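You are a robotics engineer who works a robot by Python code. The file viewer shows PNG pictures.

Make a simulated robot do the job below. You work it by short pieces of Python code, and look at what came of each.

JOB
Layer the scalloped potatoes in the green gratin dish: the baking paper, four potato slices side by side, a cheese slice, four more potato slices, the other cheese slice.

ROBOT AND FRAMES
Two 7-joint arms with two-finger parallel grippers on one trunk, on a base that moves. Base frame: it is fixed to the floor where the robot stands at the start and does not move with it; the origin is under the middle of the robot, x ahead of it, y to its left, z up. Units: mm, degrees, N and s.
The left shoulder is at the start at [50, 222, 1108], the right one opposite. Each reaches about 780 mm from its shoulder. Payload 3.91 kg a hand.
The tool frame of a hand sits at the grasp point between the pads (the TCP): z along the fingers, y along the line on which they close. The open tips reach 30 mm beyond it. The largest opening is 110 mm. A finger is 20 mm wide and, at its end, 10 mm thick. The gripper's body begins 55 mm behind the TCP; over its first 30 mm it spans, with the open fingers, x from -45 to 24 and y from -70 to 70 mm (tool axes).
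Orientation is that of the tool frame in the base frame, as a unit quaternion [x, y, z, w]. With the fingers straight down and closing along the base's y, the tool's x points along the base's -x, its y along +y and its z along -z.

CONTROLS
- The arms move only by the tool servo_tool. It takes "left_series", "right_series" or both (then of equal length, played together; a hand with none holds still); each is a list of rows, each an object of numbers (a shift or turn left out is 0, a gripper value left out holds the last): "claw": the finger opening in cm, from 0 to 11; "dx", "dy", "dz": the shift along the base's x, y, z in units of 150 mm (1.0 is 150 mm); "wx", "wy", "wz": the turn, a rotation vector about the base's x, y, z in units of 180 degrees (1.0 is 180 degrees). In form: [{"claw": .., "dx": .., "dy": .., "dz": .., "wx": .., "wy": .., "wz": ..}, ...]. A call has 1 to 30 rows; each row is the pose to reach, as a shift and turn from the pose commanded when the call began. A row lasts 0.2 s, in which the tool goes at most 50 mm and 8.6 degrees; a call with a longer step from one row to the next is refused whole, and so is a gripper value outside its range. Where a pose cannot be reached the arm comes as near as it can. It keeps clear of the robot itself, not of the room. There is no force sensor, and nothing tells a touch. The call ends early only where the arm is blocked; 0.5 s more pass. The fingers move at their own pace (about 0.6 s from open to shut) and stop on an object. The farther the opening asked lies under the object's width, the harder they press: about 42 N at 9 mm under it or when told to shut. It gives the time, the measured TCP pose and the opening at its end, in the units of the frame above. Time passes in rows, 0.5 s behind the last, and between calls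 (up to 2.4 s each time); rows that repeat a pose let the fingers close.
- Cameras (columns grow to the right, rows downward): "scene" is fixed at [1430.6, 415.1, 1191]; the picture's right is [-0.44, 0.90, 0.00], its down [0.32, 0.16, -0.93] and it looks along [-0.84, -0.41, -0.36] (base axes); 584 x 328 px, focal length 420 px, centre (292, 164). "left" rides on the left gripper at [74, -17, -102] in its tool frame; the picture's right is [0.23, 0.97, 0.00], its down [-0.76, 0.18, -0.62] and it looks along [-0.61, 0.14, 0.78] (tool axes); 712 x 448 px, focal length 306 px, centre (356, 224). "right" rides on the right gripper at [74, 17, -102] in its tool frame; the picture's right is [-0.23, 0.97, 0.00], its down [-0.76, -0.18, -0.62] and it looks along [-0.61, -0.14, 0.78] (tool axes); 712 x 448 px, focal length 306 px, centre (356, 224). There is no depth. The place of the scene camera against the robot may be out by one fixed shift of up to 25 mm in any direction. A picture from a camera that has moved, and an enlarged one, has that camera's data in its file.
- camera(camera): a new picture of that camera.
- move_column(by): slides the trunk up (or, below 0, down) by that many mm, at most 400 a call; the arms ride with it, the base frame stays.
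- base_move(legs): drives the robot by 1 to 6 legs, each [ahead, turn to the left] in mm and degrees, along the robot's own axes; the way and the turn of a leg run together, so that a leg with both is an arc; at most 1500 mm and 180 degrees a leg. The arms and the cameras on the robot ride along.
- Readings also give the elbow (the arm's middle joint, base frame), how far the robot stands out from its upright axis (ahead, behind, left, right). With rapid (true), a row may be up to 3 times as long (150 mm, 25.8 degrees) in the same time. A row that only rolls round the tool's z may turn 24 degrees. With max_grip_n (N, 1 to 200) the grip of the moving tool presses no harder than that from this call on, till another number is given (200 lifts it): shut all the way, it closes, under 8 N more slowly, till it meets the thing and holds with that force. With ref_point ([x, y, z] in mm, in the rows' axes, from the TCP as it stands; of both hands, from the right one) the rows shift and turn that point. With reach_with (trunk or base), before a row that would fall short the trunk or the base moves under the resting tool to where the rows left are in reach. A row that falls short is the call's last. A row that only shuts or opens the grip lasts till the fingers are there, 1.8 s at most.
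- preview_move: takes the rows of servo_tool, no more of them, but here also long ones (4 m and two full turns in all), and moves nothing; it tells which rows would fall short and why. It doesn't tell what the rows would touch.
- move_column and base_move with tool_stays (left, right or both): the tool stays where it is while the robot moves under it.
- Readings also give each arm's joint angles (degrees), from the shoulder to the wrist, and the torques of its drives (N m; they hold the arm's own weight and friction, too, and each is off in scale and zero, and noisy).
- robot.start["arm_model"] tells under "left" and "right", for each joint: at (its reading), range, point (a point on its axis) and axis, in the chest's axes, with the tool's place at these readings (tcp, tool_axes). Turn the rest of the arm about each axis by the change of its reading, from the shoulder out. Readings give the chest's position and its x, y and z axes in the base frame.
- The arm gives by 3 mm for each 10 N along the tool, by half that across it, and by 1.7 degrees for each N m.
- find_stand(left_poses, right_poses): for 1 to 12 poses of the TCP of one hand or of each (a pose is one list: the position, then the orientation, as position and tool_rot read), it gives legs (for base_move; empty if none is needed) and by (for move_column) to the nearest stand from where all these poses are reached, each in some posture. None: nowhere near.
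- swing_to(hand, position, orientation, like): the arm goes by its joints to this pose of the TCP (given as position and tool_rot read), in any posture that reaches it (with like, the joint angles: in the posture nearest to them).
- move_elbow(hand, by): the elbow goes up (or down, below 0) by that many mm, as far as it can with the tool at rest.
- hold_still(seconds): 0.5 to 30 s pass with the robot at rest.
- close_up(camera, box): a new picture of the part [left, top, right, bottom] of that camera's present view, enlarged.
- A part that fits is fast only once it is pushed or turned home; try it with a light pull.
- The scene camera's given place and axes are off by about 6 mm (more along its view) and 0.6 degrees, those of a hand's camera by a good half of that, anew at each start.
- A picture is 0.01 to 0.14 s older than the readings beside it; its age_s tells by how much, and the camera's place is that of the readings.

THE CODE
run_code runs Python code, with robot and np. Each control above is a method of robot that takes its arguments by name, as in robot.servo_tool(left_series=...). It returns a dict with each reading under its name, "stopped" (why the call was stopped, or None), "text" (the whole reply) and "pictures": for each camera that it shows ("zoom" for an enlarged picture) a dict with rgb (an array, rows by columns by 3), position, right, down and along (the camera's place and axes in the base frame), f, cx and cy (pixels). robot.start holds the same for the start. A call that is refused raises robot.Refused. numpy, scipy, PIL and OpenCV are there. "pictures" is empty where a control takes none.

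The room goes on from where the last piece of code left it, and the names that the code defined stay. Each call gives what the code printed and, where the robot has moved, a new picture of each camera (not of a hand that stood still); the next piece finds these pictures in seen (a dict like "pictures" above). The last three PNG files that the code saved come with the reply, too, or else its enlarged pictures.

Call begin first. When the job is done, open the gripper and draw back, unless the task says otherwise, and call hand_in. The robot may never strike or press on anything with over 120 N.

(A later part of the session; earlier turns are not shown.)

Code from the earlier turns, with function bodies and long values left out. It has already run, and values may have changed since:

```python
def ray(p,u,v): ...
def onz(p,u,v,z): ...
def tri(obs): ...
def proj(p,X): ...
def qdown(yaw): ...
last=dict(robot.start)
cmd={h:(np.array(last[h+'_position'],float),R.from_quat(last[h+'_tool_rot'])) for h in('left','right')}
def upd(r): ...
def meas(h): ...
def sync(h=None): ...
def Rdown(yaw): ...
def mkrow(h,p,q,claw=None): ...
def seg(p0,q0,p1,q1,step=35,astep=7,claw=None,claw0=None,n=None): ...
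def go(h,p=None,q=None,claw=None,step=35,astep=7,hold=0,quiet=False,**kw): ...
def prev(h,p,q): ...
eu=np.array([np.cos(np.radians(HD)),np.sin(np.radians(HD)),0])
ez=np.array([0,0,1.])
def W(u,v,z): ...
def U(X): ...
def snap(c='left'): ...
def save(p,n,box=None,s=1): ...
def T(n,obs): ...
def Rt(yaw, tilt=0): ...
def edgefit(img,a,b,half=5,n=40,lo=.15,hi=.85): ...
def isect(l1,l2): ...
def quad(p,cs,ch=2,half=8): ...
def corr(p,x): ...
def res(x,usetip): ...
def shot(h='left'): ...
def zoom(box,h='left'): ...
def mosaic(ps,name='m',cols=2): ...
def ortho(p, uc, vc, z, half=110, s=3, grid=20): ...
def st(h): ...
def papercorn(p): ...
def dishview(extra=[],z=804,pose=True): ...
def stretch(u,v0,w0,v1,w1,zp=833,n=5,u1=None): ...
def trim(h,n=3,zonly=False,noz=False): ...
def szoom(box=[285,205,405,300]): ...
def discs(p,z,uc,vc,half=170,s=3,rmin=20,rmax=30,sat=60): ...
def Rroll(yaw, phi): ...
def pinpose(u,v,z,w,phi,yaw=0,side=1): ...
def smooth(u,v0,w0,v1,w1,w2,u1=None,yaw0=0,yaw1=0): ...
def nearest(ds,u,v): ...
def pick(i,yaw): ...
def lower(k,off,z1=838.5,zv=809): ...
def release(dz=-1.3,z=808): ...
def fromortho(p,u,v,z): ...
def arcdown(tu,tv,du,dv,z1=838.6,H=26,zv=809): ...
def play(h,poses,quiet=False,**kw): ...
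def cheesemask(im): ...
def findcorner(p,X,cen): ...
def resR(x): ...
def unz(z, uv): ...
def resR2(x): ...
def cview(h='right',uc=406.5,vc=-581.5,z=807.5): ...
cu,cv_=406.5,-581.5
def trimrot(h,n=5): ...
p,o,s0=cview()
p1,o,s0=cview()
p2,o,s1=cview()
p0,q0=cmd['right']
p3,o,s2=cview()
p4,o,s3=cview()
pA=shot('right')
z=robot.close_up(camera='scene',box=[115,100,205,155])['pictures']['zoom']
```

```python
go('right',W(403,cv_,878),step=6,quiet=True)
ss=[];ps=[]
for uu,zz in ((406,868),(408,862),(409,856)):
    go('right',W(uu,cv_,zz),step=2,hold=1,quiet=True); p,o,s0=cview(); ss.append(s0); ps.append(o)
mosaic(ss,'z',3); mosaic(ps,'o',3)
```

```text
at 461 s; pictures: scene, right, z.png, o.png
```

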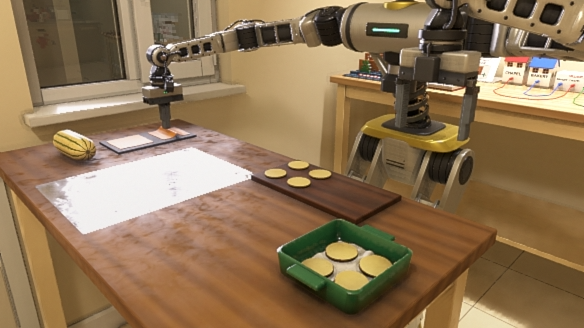

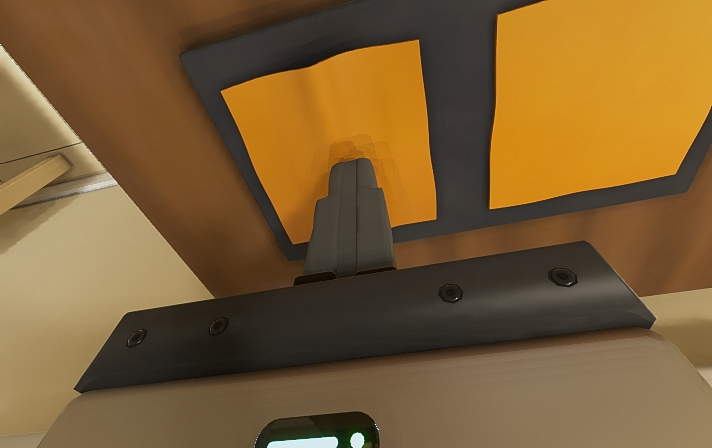

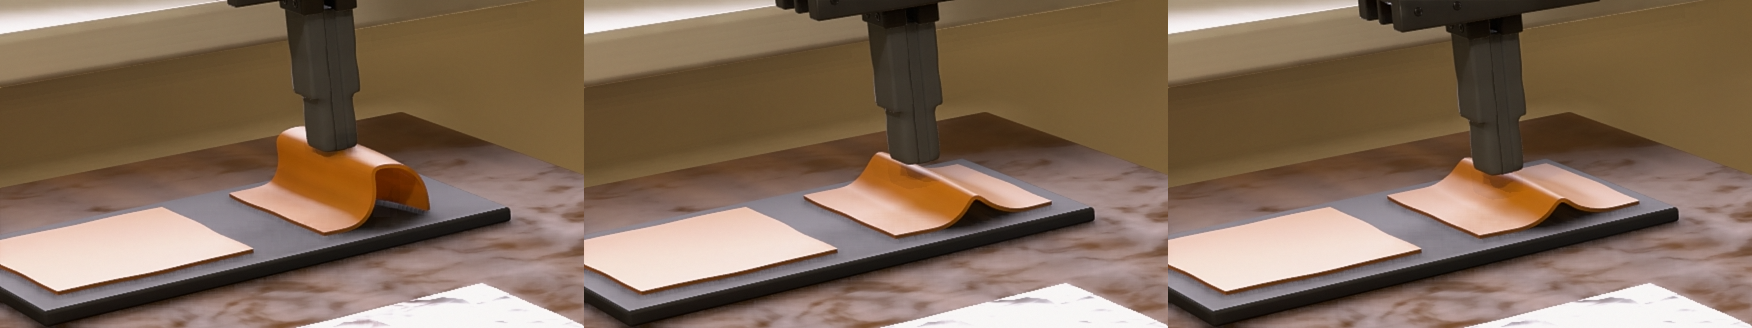

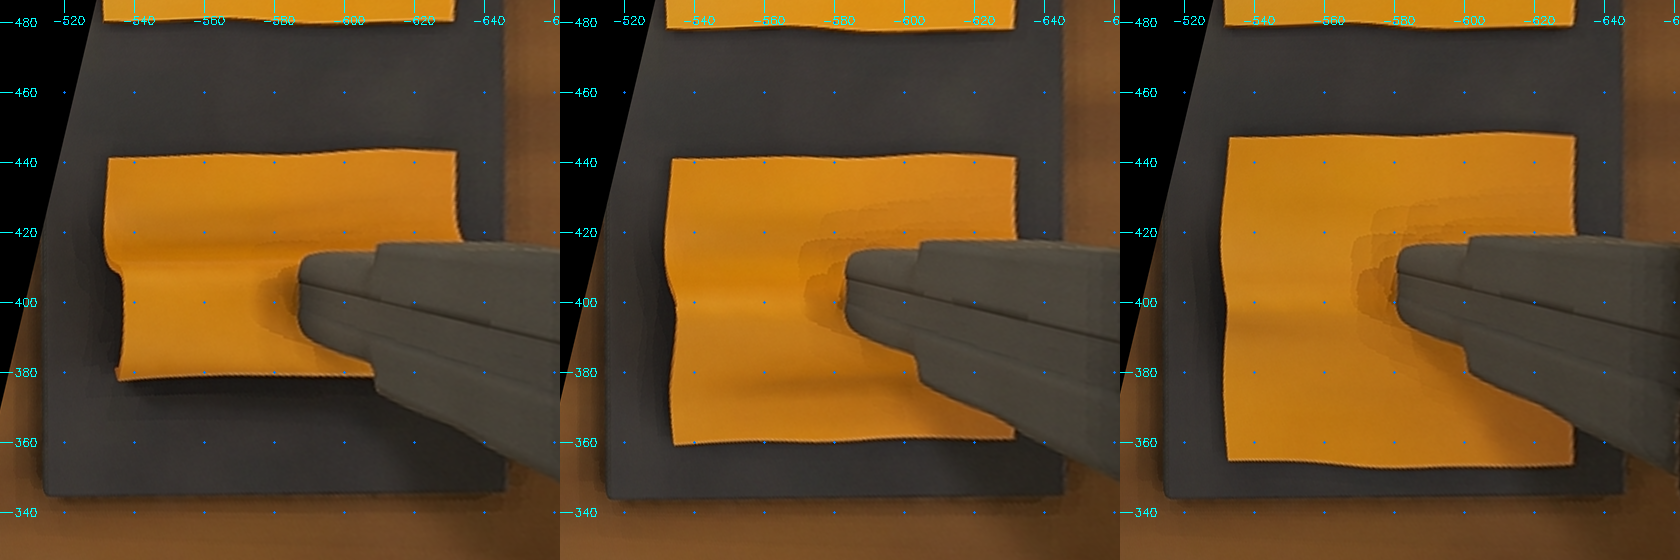

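```python
go('right',W(cu,-570,895),step=8,claw=100,hold=2,quiet=True)
p,o0,s0=cview()
upd(robot.hold_still(seconds=8))
p,o1,s1=cview()
mosaic([s0,s1],'z',2); mosaic([o0,o1],'o',2)
```

```text
at 471 s; pictures: scene, right, z.png, o.png
```

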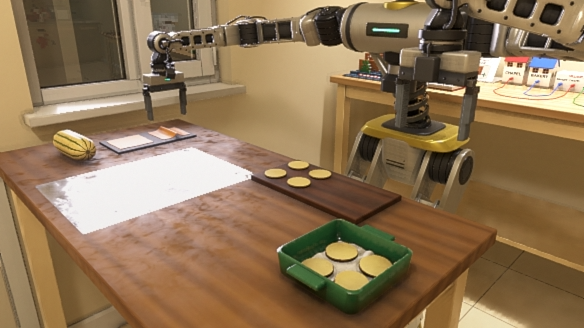

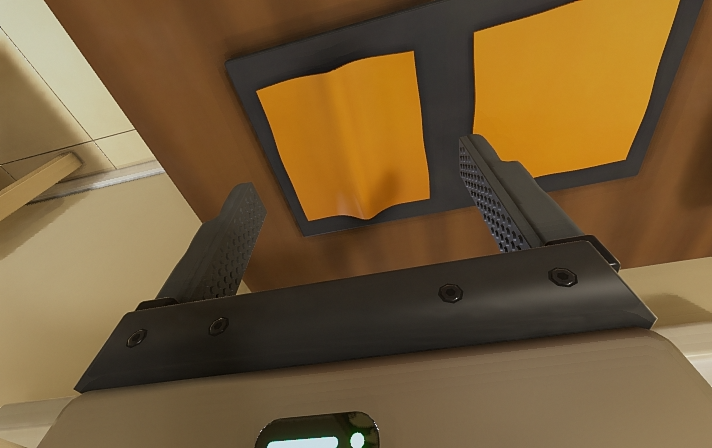

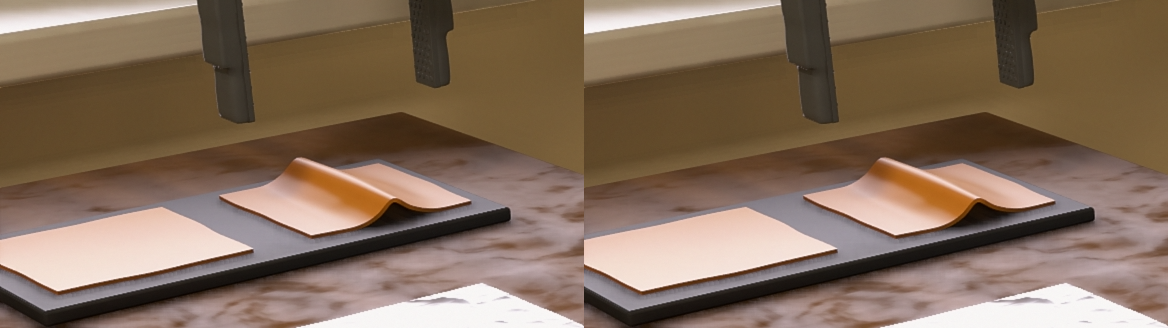

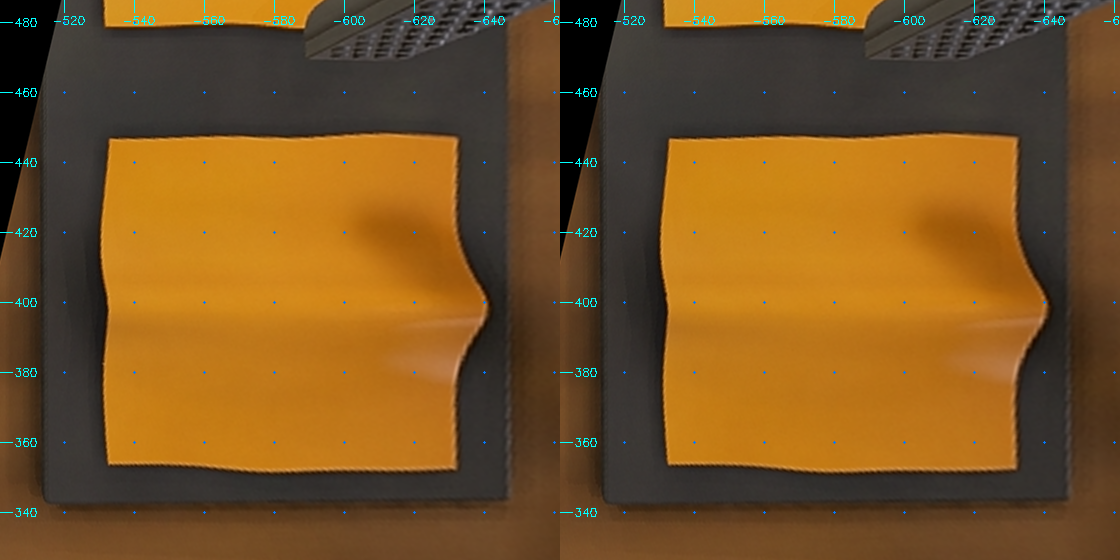

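```python
go('right',W(399,cv_,880),Rt(-180),claw=40,step=10,hold=1)
go('right',W(399,cv_,856),step=6,quiet=True)
go('right',W(399,cv_,839),step=2,hold=5)
p,o0,s0=cview()
go('right',W(399,cv_,885),step=6,hold=5,quiet=True)
p,o1,s1=cview()
mosaic([s0,s1],'z',2); mosaic([o0,o1],'o',2)
```

```text
right U [ 399.4 -581.9  879.3] err [ 0.4 -0.4 -0.7] rot [-0.04, -0.23, -0.11] w 39.7 j [58, 78, -63, 70, -94, 84, -10] tq [5.78, 6.04, 4.67, 0.34, 0.06, 0.01, -0.13] cz 1133.8 t 474.0
right U [ 399.3 -581.4  840.5] err [0.3 0.1 1.5] rot [0.07, -0.25, 0.0] w 39.9 j [54, 77, -64, 67, -94, 78, -11] tq [5.49, 5.67, 4.05, 0.09, 0.15, -0.1, -0.08] cz 1133.8 t 478.0
at 481 s; pictures: scene, right, z.png, o.png
```

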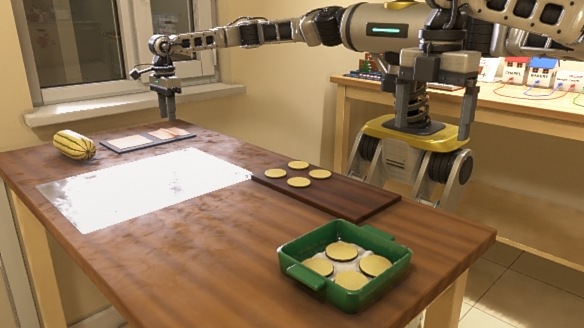

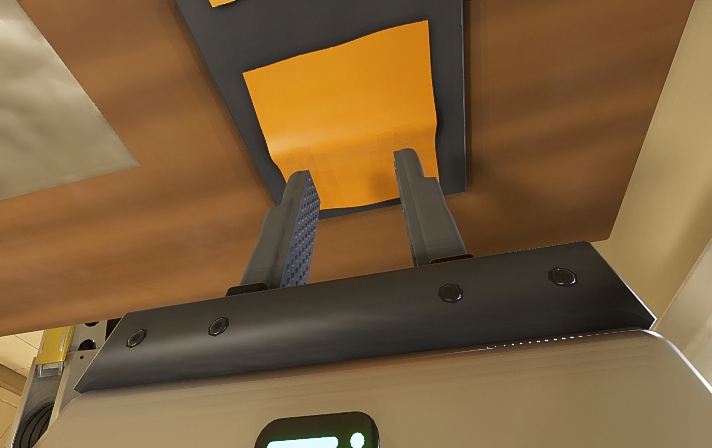

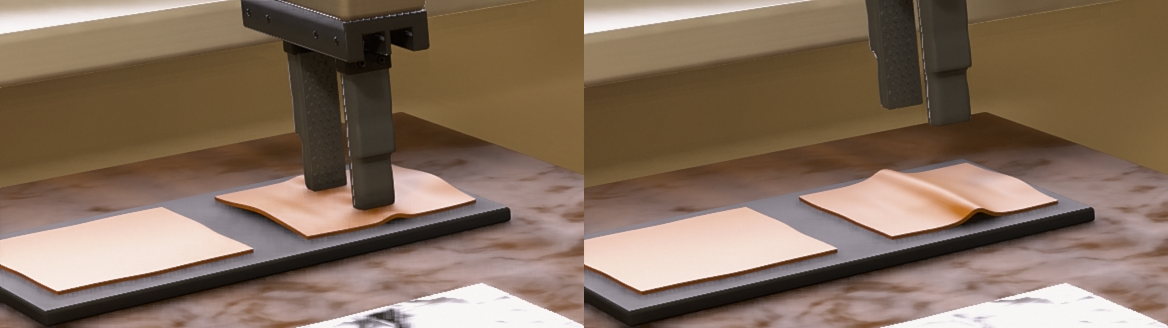

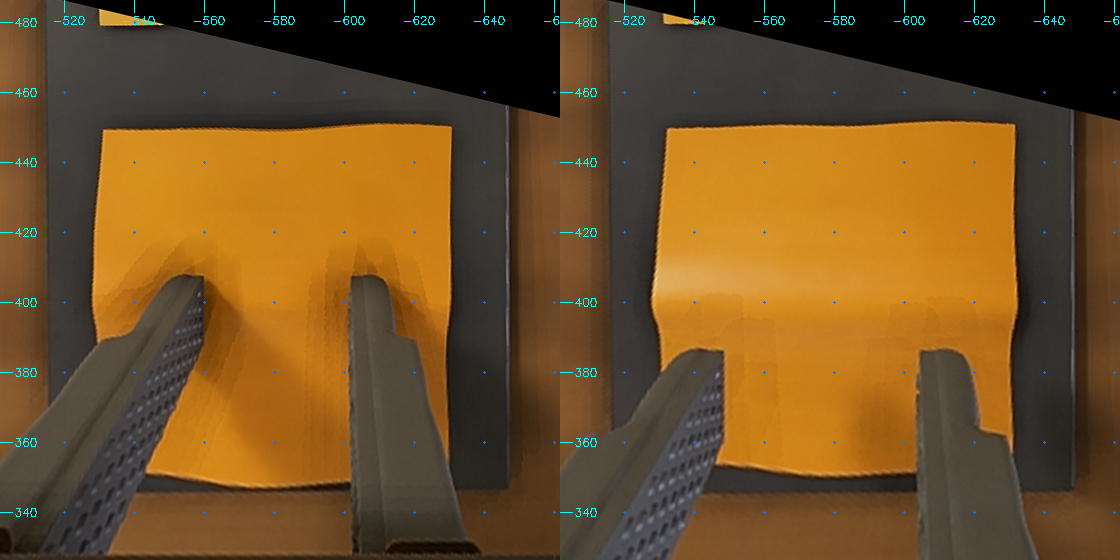

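```python
def pinch(cu,cv_,w0=70,wend=9,zp=835.5,yaw=-90):
    go('right',W(cu,cv_,875),Rt(yaw),claw=w0,step=12,hold=1)
    go('right',W(cu,cv_,846),step=6,quiet=True)
    go('right',W(cu,cv_,zp),step=3,hold=1)
    p0,q0=cmd['right']
    play('right',[(p0,q0,w) for w in (w0-4,w0-9,w0-15)])
    p,o,s0=cview(uc=cu,vc=cv_); return p,s0
p,s0=pinch(400,-581.5)
p0,q0=cmd['right']
play('right',[(p0,q0,w) for w in (48,41,34,28,22,18,14)]+[(p0+ez*1.5,q0,8.5),(p0+ez*1.5,q0,8.5)])
p1,o,s1=cview()
go('right',W(400,cv_,870),step=4,hold=2)
p2,o,s2=cview()
mosaic([s0,s1,s2],'z',3)
```

```text
right U [ 399.4 -581.8  874.7] err [-0.6 -0.3 -0.3] rot [0.16, -0.03, 0.07] w 70.0 j [59, 78, -65, 69, -94, 83, -101] tq [5.62, 5.42, 4.62, -0.01, 0.04, -0.12, -0.11] cz 1135.8 t 483.7
right U [ 400.2 -582.5  840.1] err [ 0.2 -1.   4.6] rot [0.07, -0.09, -0.09] w 70.0 j [55, 76, -66, 66, -93, 78, -101] tq [4.53, 4.03, 3.01, -0.7, 0.05, -0.02, -0.07] cz 1134.6 t 486.1
right U [ 400.1 -582.4  840.1] err [ 0.1 -0.9  4.6] rot [-0.25, -0.04, -0.25] w 54.9 j [55, 76, -66, 67, -93, 78, -101] tq [4.28, 4.57, 3.01, -0.13, 0.11, -0.25, -0.07] cz 1134.4 t 487.5
right U [ 400.5 -582.4  840.1] err [ 0.5 -0.9  3.1] rot [-0.23, 0.12, 0.07] w 8.9 j [55, 76, -66, 66, -94, 78, -101] tq [4.8, 4.76, 3.27, -0.2, 0.05, -0.08, -0.08] cz 1134.4 t 491.2
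right U [ 400.7 -581.9  870.3] err [ 0.7 -0.4  0.3] rot [-0.04, 0.25, 0.07] w 8.9 j [58, 78, -64, 68, -94, 83, -100] tq [6.28, 5.12, 4.8, -0.49, 0.02, 0.09, -0.04] cz 1133.9 t 493.5
at 494 s; pictures: scene, right, z.png
```

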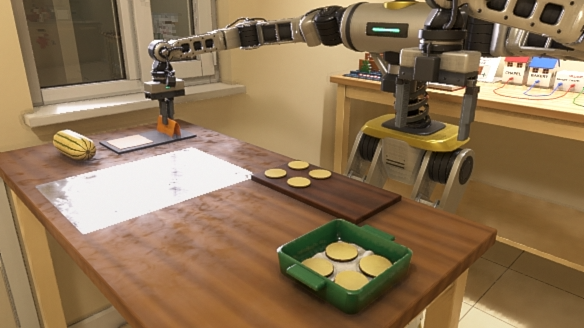

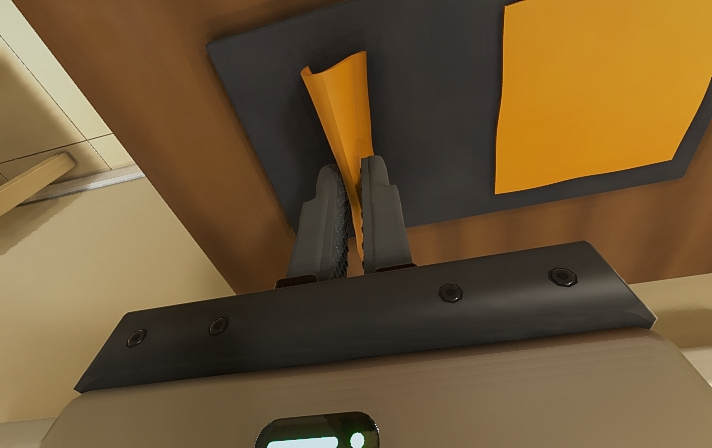

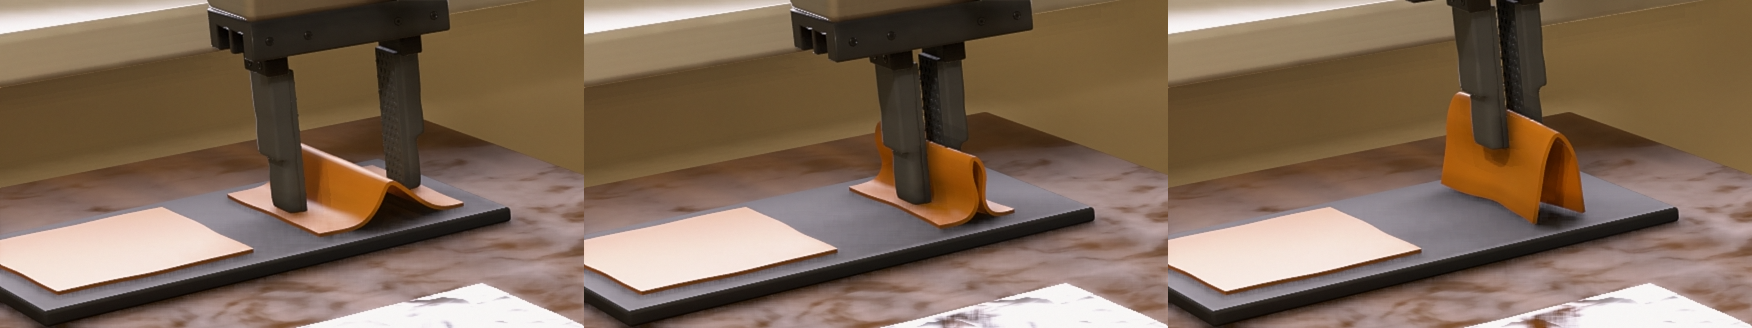

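```python
p0,q0=cmd['right']
play('right',[(p0,q0,4.5)]*2)
pa,o,s0=cview()
go('right',W(400,cv_,890),step=5,hold=10)
pb,o,s1=cview()
mosaic([s0,s1,pa,pb],'z',2)
```

```text
right U [ 400.8 -581.9  870.3] err [ 0.8 -0.4  0.3] rot [-0.07, 0.09, 0.07] w 4.8 j [58, 78, -64, 68, -94, 82, -100] tq [5.97, 5.72, 4.73, -0.2, 0.08, -0.01, -0.12] cz 1133.9 t 494.8
right U [ 400.9 -581.9  890.4] err [ 0.9 -0.4  0.4] rot [-0.07, 0.09, 0.07] w 4.8 j [60, 78, -63, 70, -95, 86, -100] tq [6.19, 5.22, 4.67, 0.22, 0.04, 0.01, -0.1] cz 1133.9 t 497.8
at 498 s; pictures: scene, right, z.png
```

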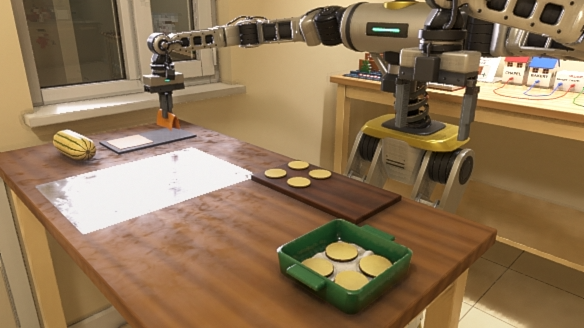

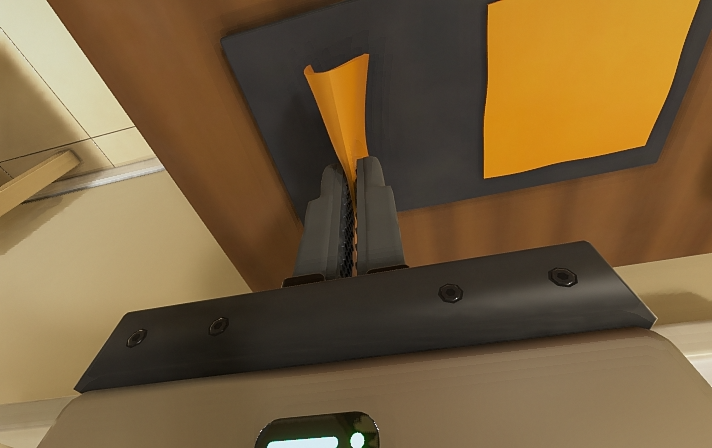

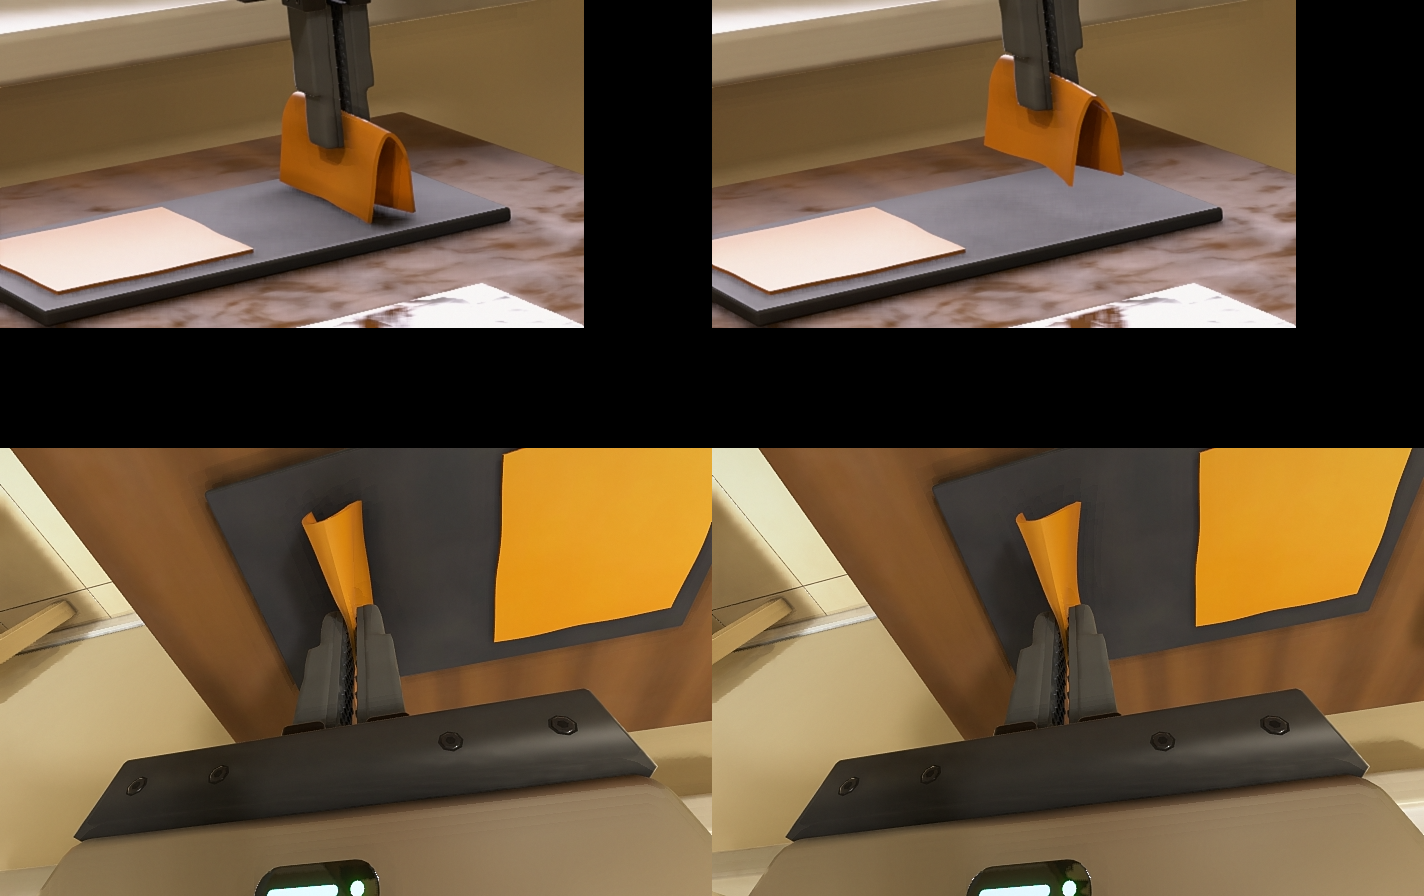

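```python
go('right',W(410,cv_,935),step=10,quiet=True)
go('right',W(500,-275,935),Rt(-50),step=20,astep=4,hold=1)
r=upd(robot.base_move(legs=[[0,50]])); print(r['text']); sync()
print(U(meas('right')[0]), U(last['chest position']))
```

```text
right U [ 498.6 -273.1  936. ] err [-1.4  1.9  1. ] rot [0.04, 0.25, -0.1] w 4.7 j [75, 47, -69, 87, -101, 99, -93] tq [9.28, 0.76, 4.99, 1.28, 0.02, -0.02, -0.02] cz 1132.6 t 502.8
clock: 505.6
left_position: [466.1, 622.6, 1021.0]
left_tool_rot: [-0.258, 0.966, 0.002, 0.0]
left_width: 100.4
left_joint angles: [90.8, 65.8, -75.3, 116.1, 97.1, -103.9, 51.3]
left_joint torques: [6.12, -0.64, 3.14, -0.4, -0.02, 0.01, 0.0]
left_elbow: [198.2, 707.7, 1137.9]
right_position: [843.9, 201.8, 934.9]
right_tool_rot: [0.173, 0.985, 0.0, -0.001]
right_width: 4.7
right_joint angles: [74.7, 47.4, -68.6, 87.0, -100.8, 99.3, -93.5]
right_joint torques: [9.22, 1.1, 5.02, 0.81, 0.07, -0.12, -0.15]
right_elbow: [712.9, -53.4, 1081.8]
trunk travel left (down, up): [-374.0, 108.0]
robot x, y, heading: [272.3, 191.9, 29.8]
stands out: [557.0, 293.0, 552.0, 499.0]
chest position: [275.7, 190.7, 1132.6]
chest axes: [[0.8676, 0.4972, 0.0], [-0.4972, 0.8676, -0.0001], [0.0, 0.0001, 1.0]]
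[532.1 201.7 934.9] [   0.9   -0.3 1132.6]
at 506 s; pictures: scene, right, left
```

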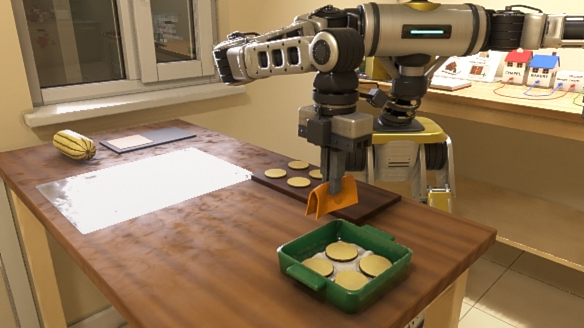

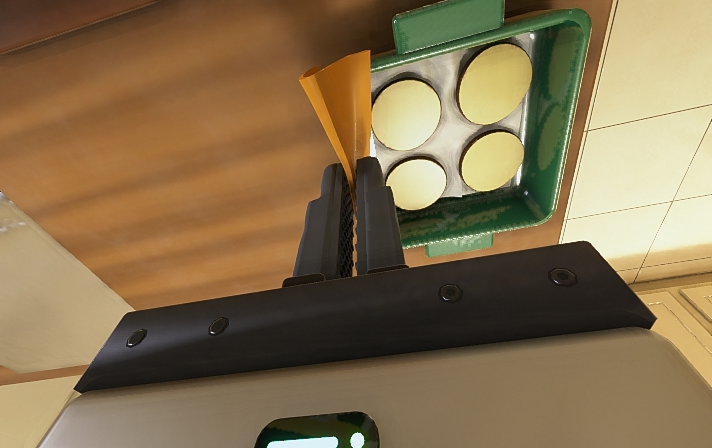

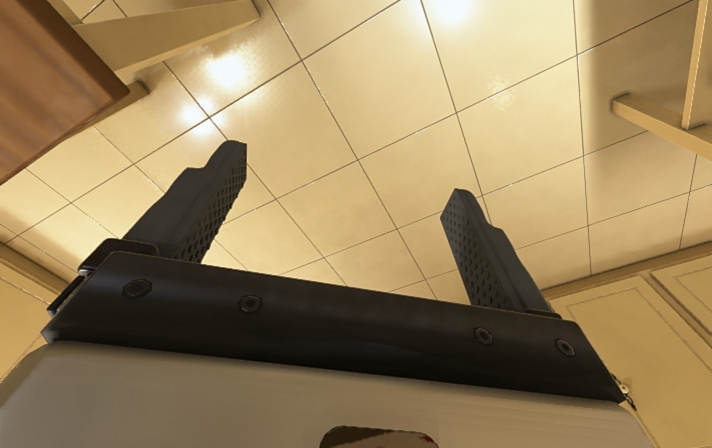

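```python
p=shot('right'); print(discs(p,812,571,265,half=80)); o0=ortho(p,571.5,265.5,839,half=100)
go('right',W(570,266,915),Rt(0),step=15,hold=2)
go('right',W(570,266,895),Rt(0),step=6,hold=2)
p=shot('right'); o1=ortho(p,571.5,265.5,839,half=100)
sz=robot.close_up(camera='scene',box=[275,185,415,305])['pictures']['zoom']
mosaic([o0,o1],'o'); mosaic([sz],'z',1)
```

```text
[[536.8 298.3  47.7  52.3]
 [596.7 298.6  47.6  52.6]]
right U [570.3 265.9 914.6] err [ 0.3 -0.1 -0.4] rot [0.02, 0.11, -0.22] w 4.7 j [78, 33, -71, 61, -105, 96, -105] tq [10.92, -0.27, 4.27, 0.88, 0.01, -0.13, -0.1] cz 1132.6 t 507.6
right U [571.6 266.  896.4] err [ 1.6 -0.   1.4] rot [0.02, 0.11, -0.22] w 4.7 j [76, 33, -72, 60, -105, 93, -105] tq [11.17, 0.58, 4.22, 1.76, 0.04, 0.02, -0.06] cz 1132.6 t 508.9
at 509 s; pictures: scene, right, o.png, z.png
```

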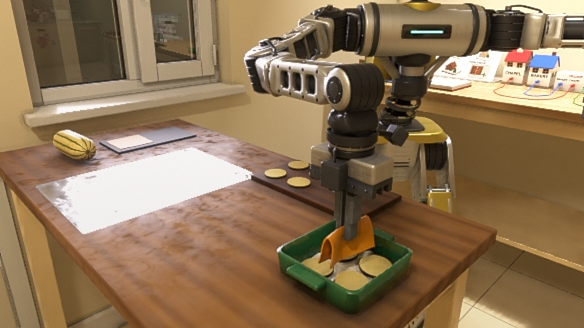

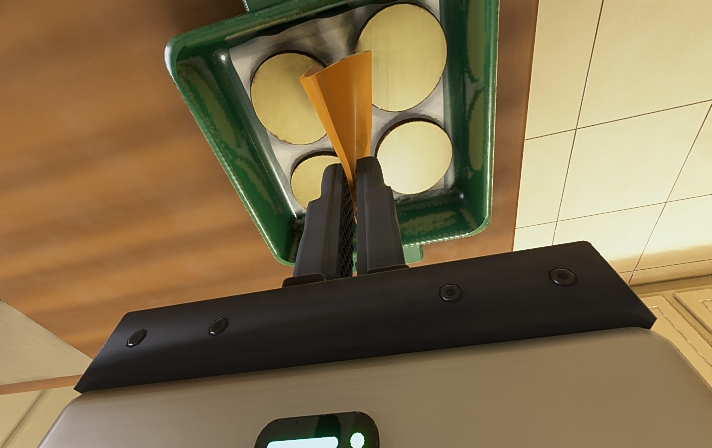

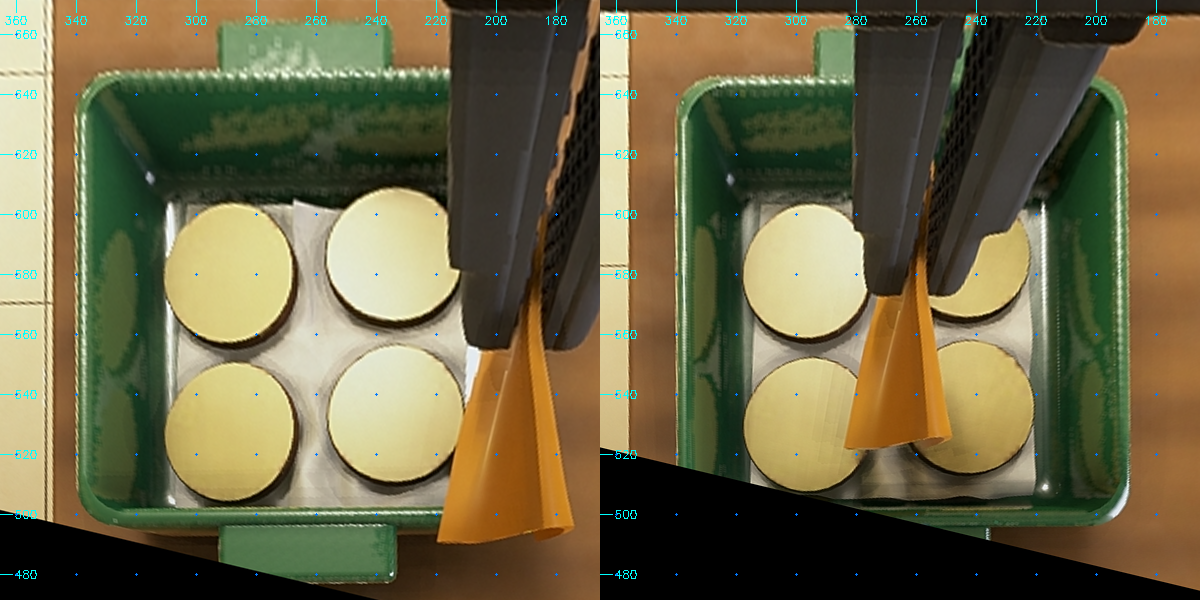

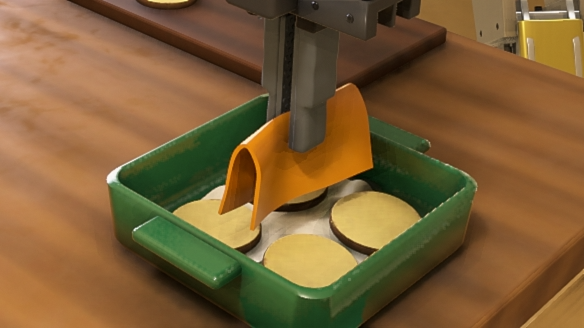

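```python
def tippose(u,v,z,phi,yaw=0,w=None):
    q=Rroll(yaw,phi); return (W(u,v,z)-q.apply([0,0,30]),q,w)
def dv(h='right',z=815):
    p=shot(h); return ortho(p,571.5,265.5,z,half=100),szoom([280,195,410,300]),p
uc=570
P=tippose(uc,244,858,-25); go('right',P[0],P[1],step=6,astep=3,hold=2)
o0,s0,p0_=dv()
play('right',[tippose(uc,v,z,-25) for v,z in [(244,853),(244,849),(244,846),(245,843.5),(245,843.5)]])
o1,s1,p1_=dv()
mosaic([s0,s1],'z'); mosaic([p0_,p1_],'m')
```

```text
right U [570.  232.5 886.6] err [-0.   1.2  1.4] rot [-0.08, -0.29, 0.28] w 4.7 j [62, 54, -63, 86, -101, 68, -104] tq [8.84, 2.92, 5.37, 1.31, 0.17, -0.51, -0.12] cz 1132.6 t 511.2
right U [569.4 231.3 870.6] err [-0.6 -1.1 -0.1] rot [-0.17, -0.13, 0.19] w 4.7 j [60, 53, -63, 85, -102, 66, -104] tq [8.6, 2.05, 4.99, 2.06, 0.09, -0.52, -0.04] cz 1132.6 t 512.6
at 513 s; pictures: scene, right, z.png, m.png
```

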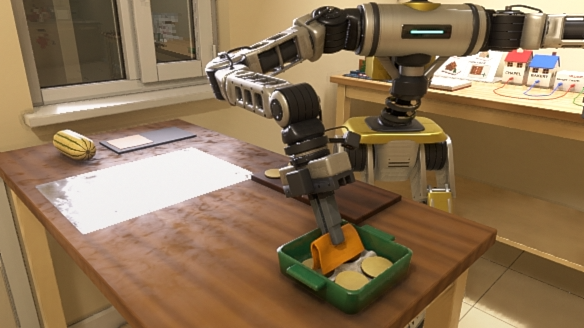

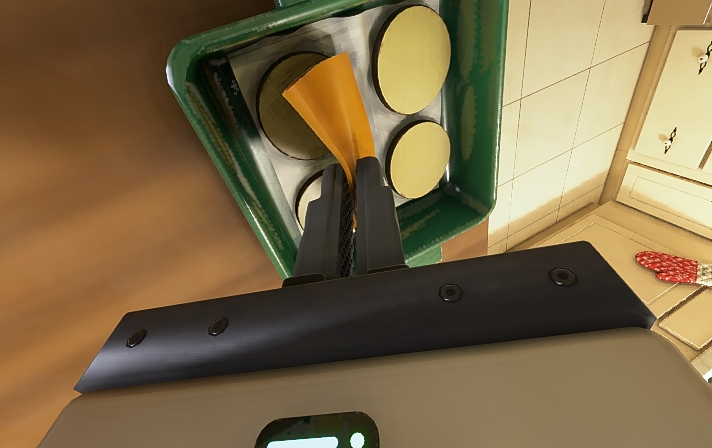

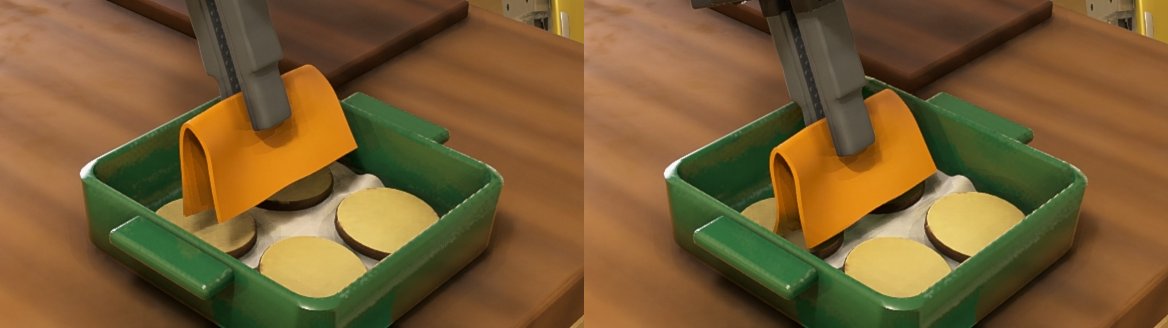

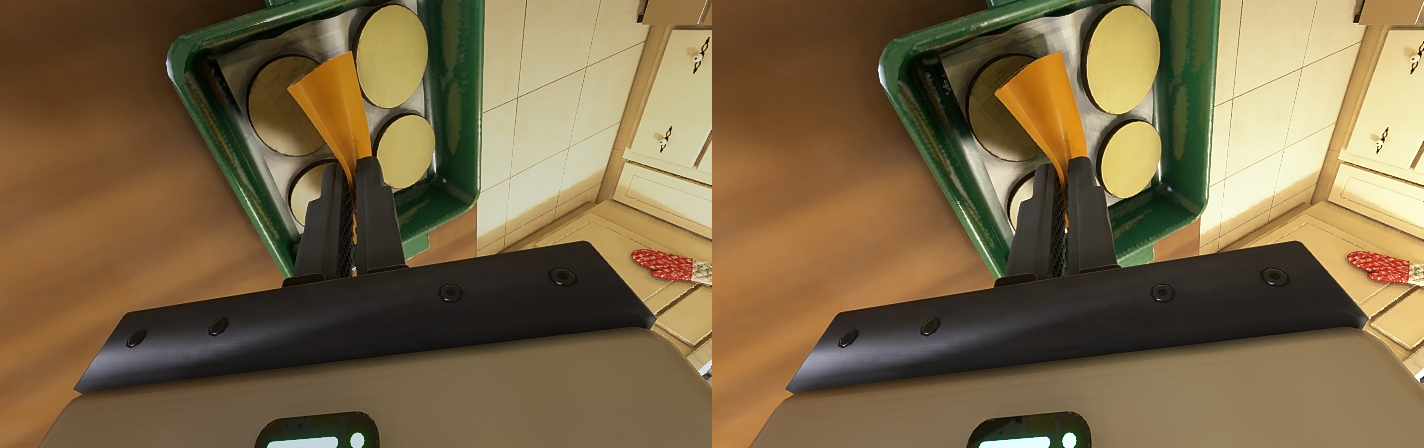

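```python
play('right',[tippose(uc,v,z,-25) for v,z in [(248,843),(251,842.3),(254,841.6),(257,841),(257,841)]])
o0,s0,p0_=dv()
play('right',[tippose(uc,v,z,-25) for v,z in [(260,840),(263,838.5),(266,837),(268,835),(268,835)]])
o1,s1,p1_=dv()
mosaic([s0,s1],'z'); mosaic([p0_,p1_],'m')
```

```text
right U [569.8 243.6 867.4] err [-0.2 -0.7 -0.8] rot [-0.19, -0.13, 0.21] w 4.6 j [61, 51, -64, 83, -102, 67, -104] tq [9.32, 2.23, 5.03, 1.88, 0.1, -0.54, -0.09] cz 1132.6 t 513.9
right U [570.2 256.  863.5] err [0.2 0.7 1.3] rot [-0.17, -0.13, 0.19] w 4.7 j [61, 49, -64, 80, -103, 66, -105] tq [9.02, 1.73, 4.89, 1.67, 0.08, -0.58, -0.11] cz 1132.6 t 515.1
at 515 s; pictures: scene, right, z.png, m.png
```

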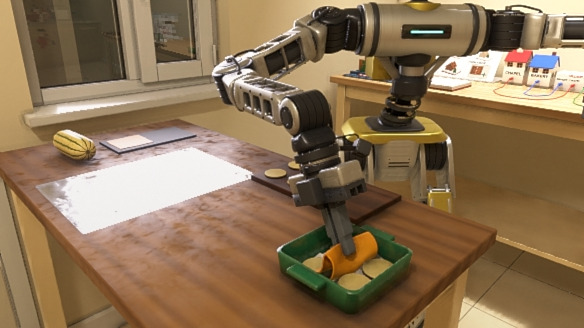

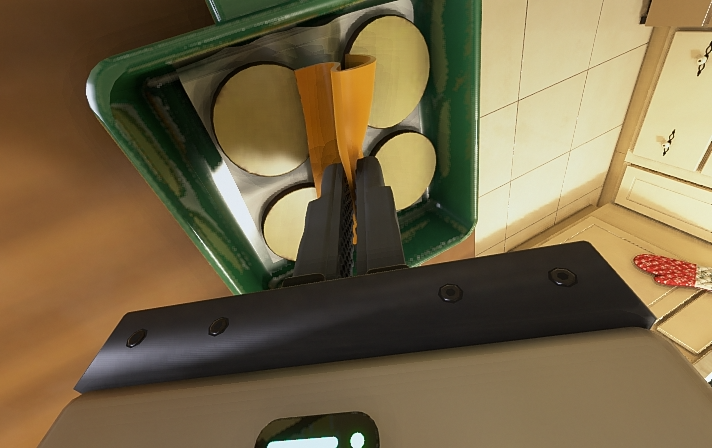

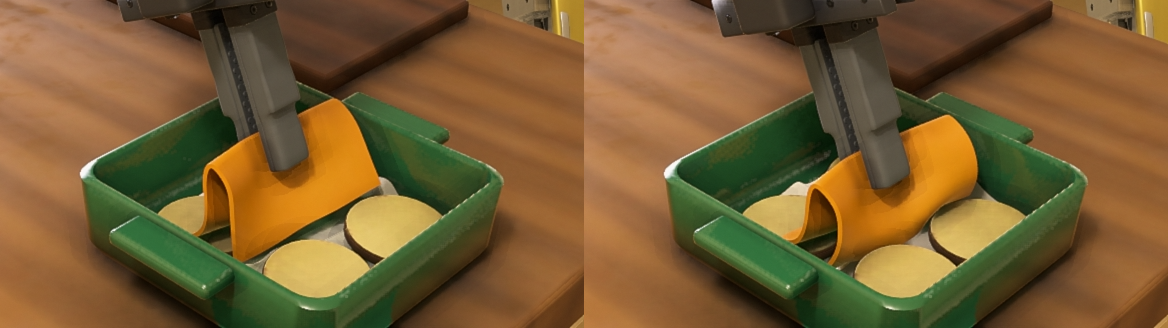

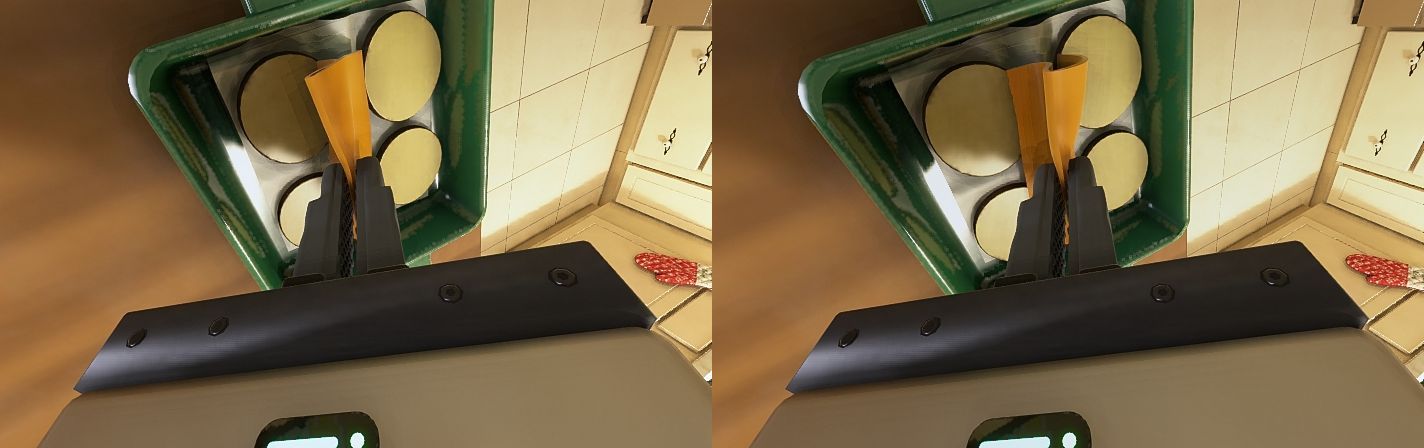

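```python
play('right',[tippose(uc,v,z,-25) for v,z in [(265,838),(262,842),(259,847),(256,853),(252,858),(248,862)]])
P=tippose(uc,240,858,-45); prev('right',P[0],P[1]); go('right',P[0],P[1],step=6,astep=3,hold=3)
o0,s0,p0_=dv(); sz=robot.close_up(camera='scene',box=[280,195,410,300])['pictures']['zoom']
mosaic([sz],'z',1); mosaic([o0],'o',1)
```

```text
right U [569.5 234.5 889. ] err [-0.5 -0.8 -0.2] rot [-0.17, -0.13, 0.19] w 4.7 j [62, 53, -62, 86, -101, 69, -104] tq [8.96, 2.73, 5.38, 1.95, 0.11, -0.44, -0.04] cz 1132.6 t 516.8
every row is in reach
right U [569.1 219.5 880.7] err [-0.9  0.7  1.5] rot [-0.0, -0.06, -0.02] w 4.7 j [48, 64, -56, 93, -92, 43, -113] tq [7.89, 3.79, 5.44, 1.67, 0.19, -0.69, -0.05] cz 1132.6 t 518.9
at 519 s; pictures: scene, right, z.png, o.png
```

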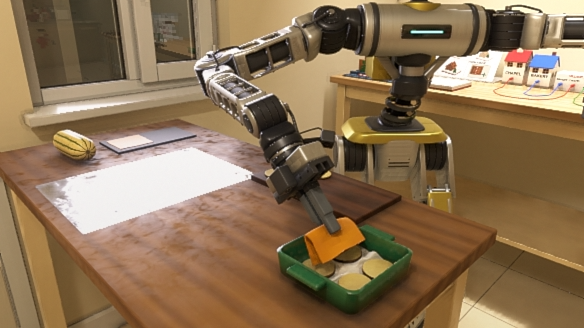

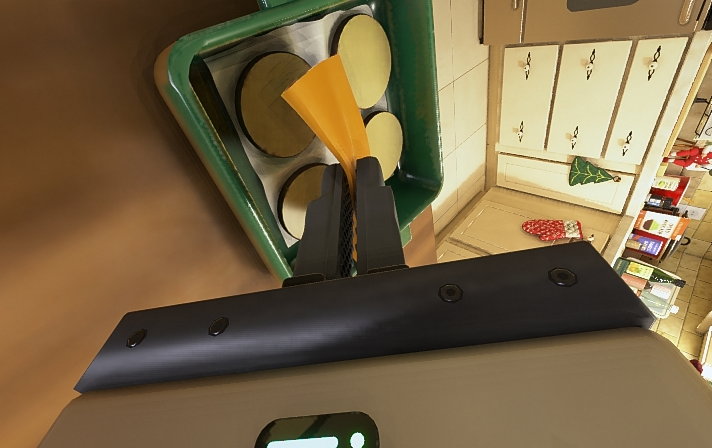

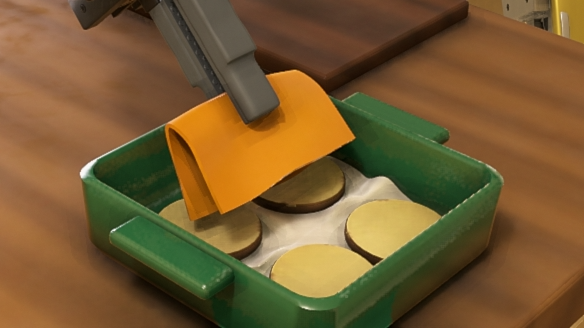

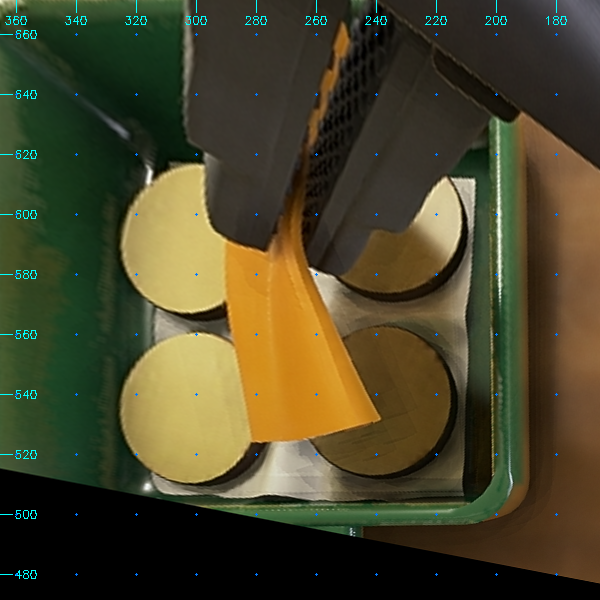

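```python
T('L near',[(p0_,338,55),(sz,355,138)])
def onu(p,uv,u):
    o,d=ray(p,*uv); t=(u-U(o)[0])/(d@eu); return U(o+d*t)
for uu in (616,620): print(onu(sz,(222,214),uu),onu(sz,(192,220),uu),onu(sz,(165,125),uu))
print(onu(sz,(355,138),521))
tp,tq=meas('right'); print('tipc',U(tp+tq.apply([0,0,30])), proj(sz,tp+tq.apply([-9.6,11,30])),proj(sz,tp+tq.apply([9.6,11,30])))
print(discs(p0_,812,571,265,half=80))
```

```text
L near [520.9 262.8 837.8] [0.5, 0.5]
[616.  256.3 833.8] [616.  237.3 821.1] [616.  218.5 865.6]
[620.  259.8 837.4] [620.  241.  824.8] [620.  222.3 868.9]
[521.  262.3 837.5]
tipc [569.1 240.7 859.5] [263.4 117.3] [288.7 103.5]
[]
at 519 s; pictures: none, as the robot has not moved
```

```python
play('right',[tippose(uc,v,z,-45) for v,z in [(236,855),(232,851),(231,847),(234,845.5),(238,844.3),(243,843),(248,842),(253,841),(253,841)]])
o0,s0,p0_=dv()
play('right',[tippose(uc,v,z,-45) for v,z in [(257,840.3),(261,839.6),(265,839),(268,838.5),(268,838.5)]])
o1,s1,p1_=dv()
mosaic([s0,s1],'z'); mosaic([o0,o1],'o')
```

```text
right U [570.  231.3 861.8] err [-0.  -0.5 -0.4] rot [-0.01, -0.1, 0.08] w 4.6 j [47, 60, -57, 90, -93, 42, -114] tq [8.03, 4.24, 5.18, 2.05, 0.16, -0.68, -0.02] cz 1132.6 t 521.4
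right U [570.1 247.  861. ] err [0.1 0.2 1.3] rot [-0.0, -0.06, -0.02] w 4.7 j [49, 57, -58, 88, -95, 43, -113] tq [8.47, 3.59, 5.24, 2.18, 0.15, -0.72, 0.0] cz 1132.6 t 522.7
at 523 s; pictures: scene, right, z.png, o.png
```

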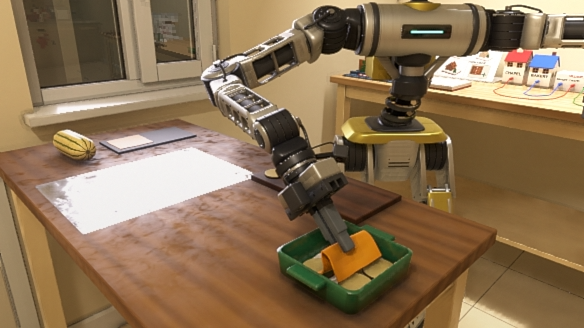

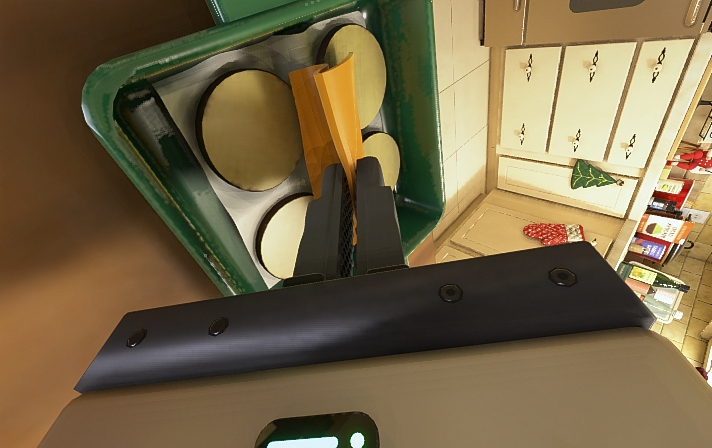

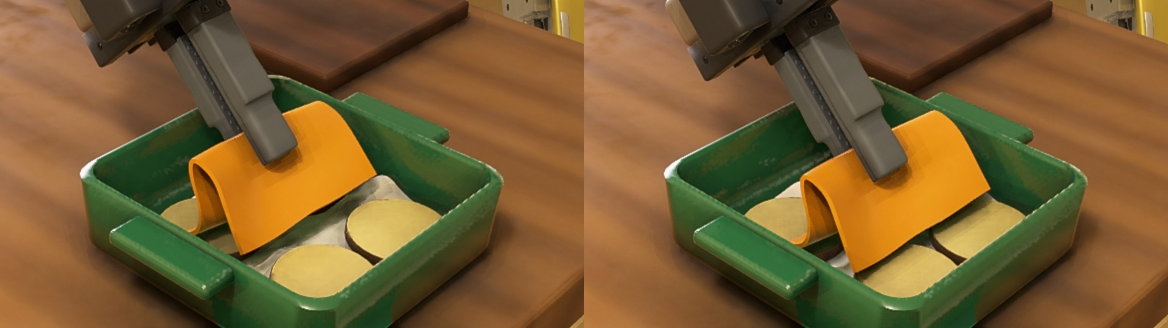

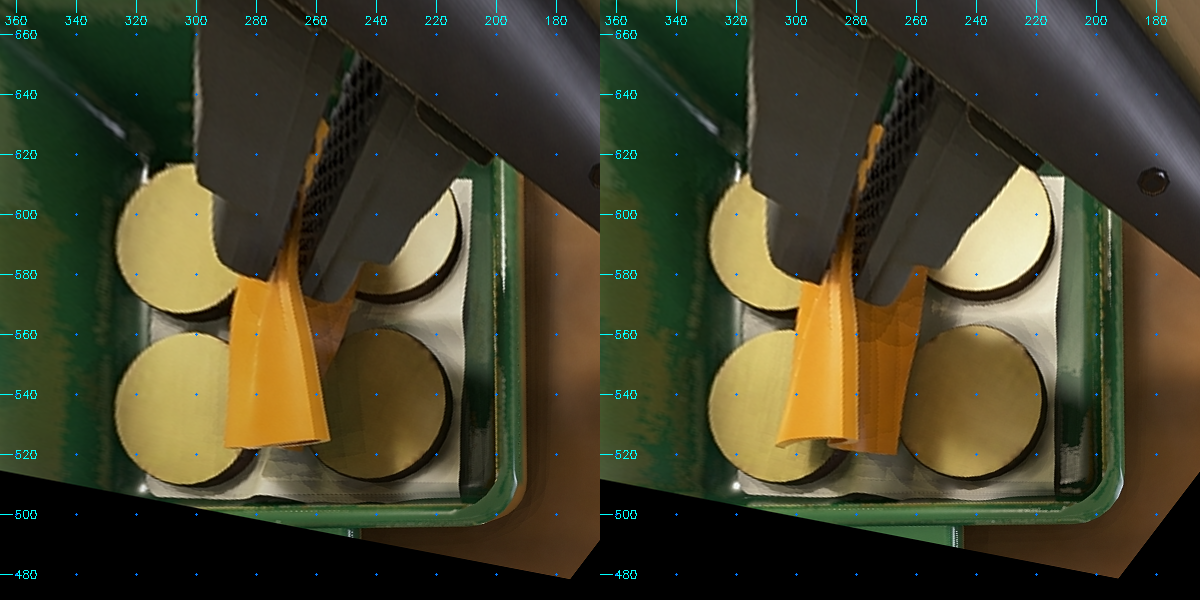

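```python
a=zoom([240,20,400,200],'right'); b=szoom([305,230,375,285])
mosaic([a,b],'z')
```

```text
at 523 s; pictures: z.png
```

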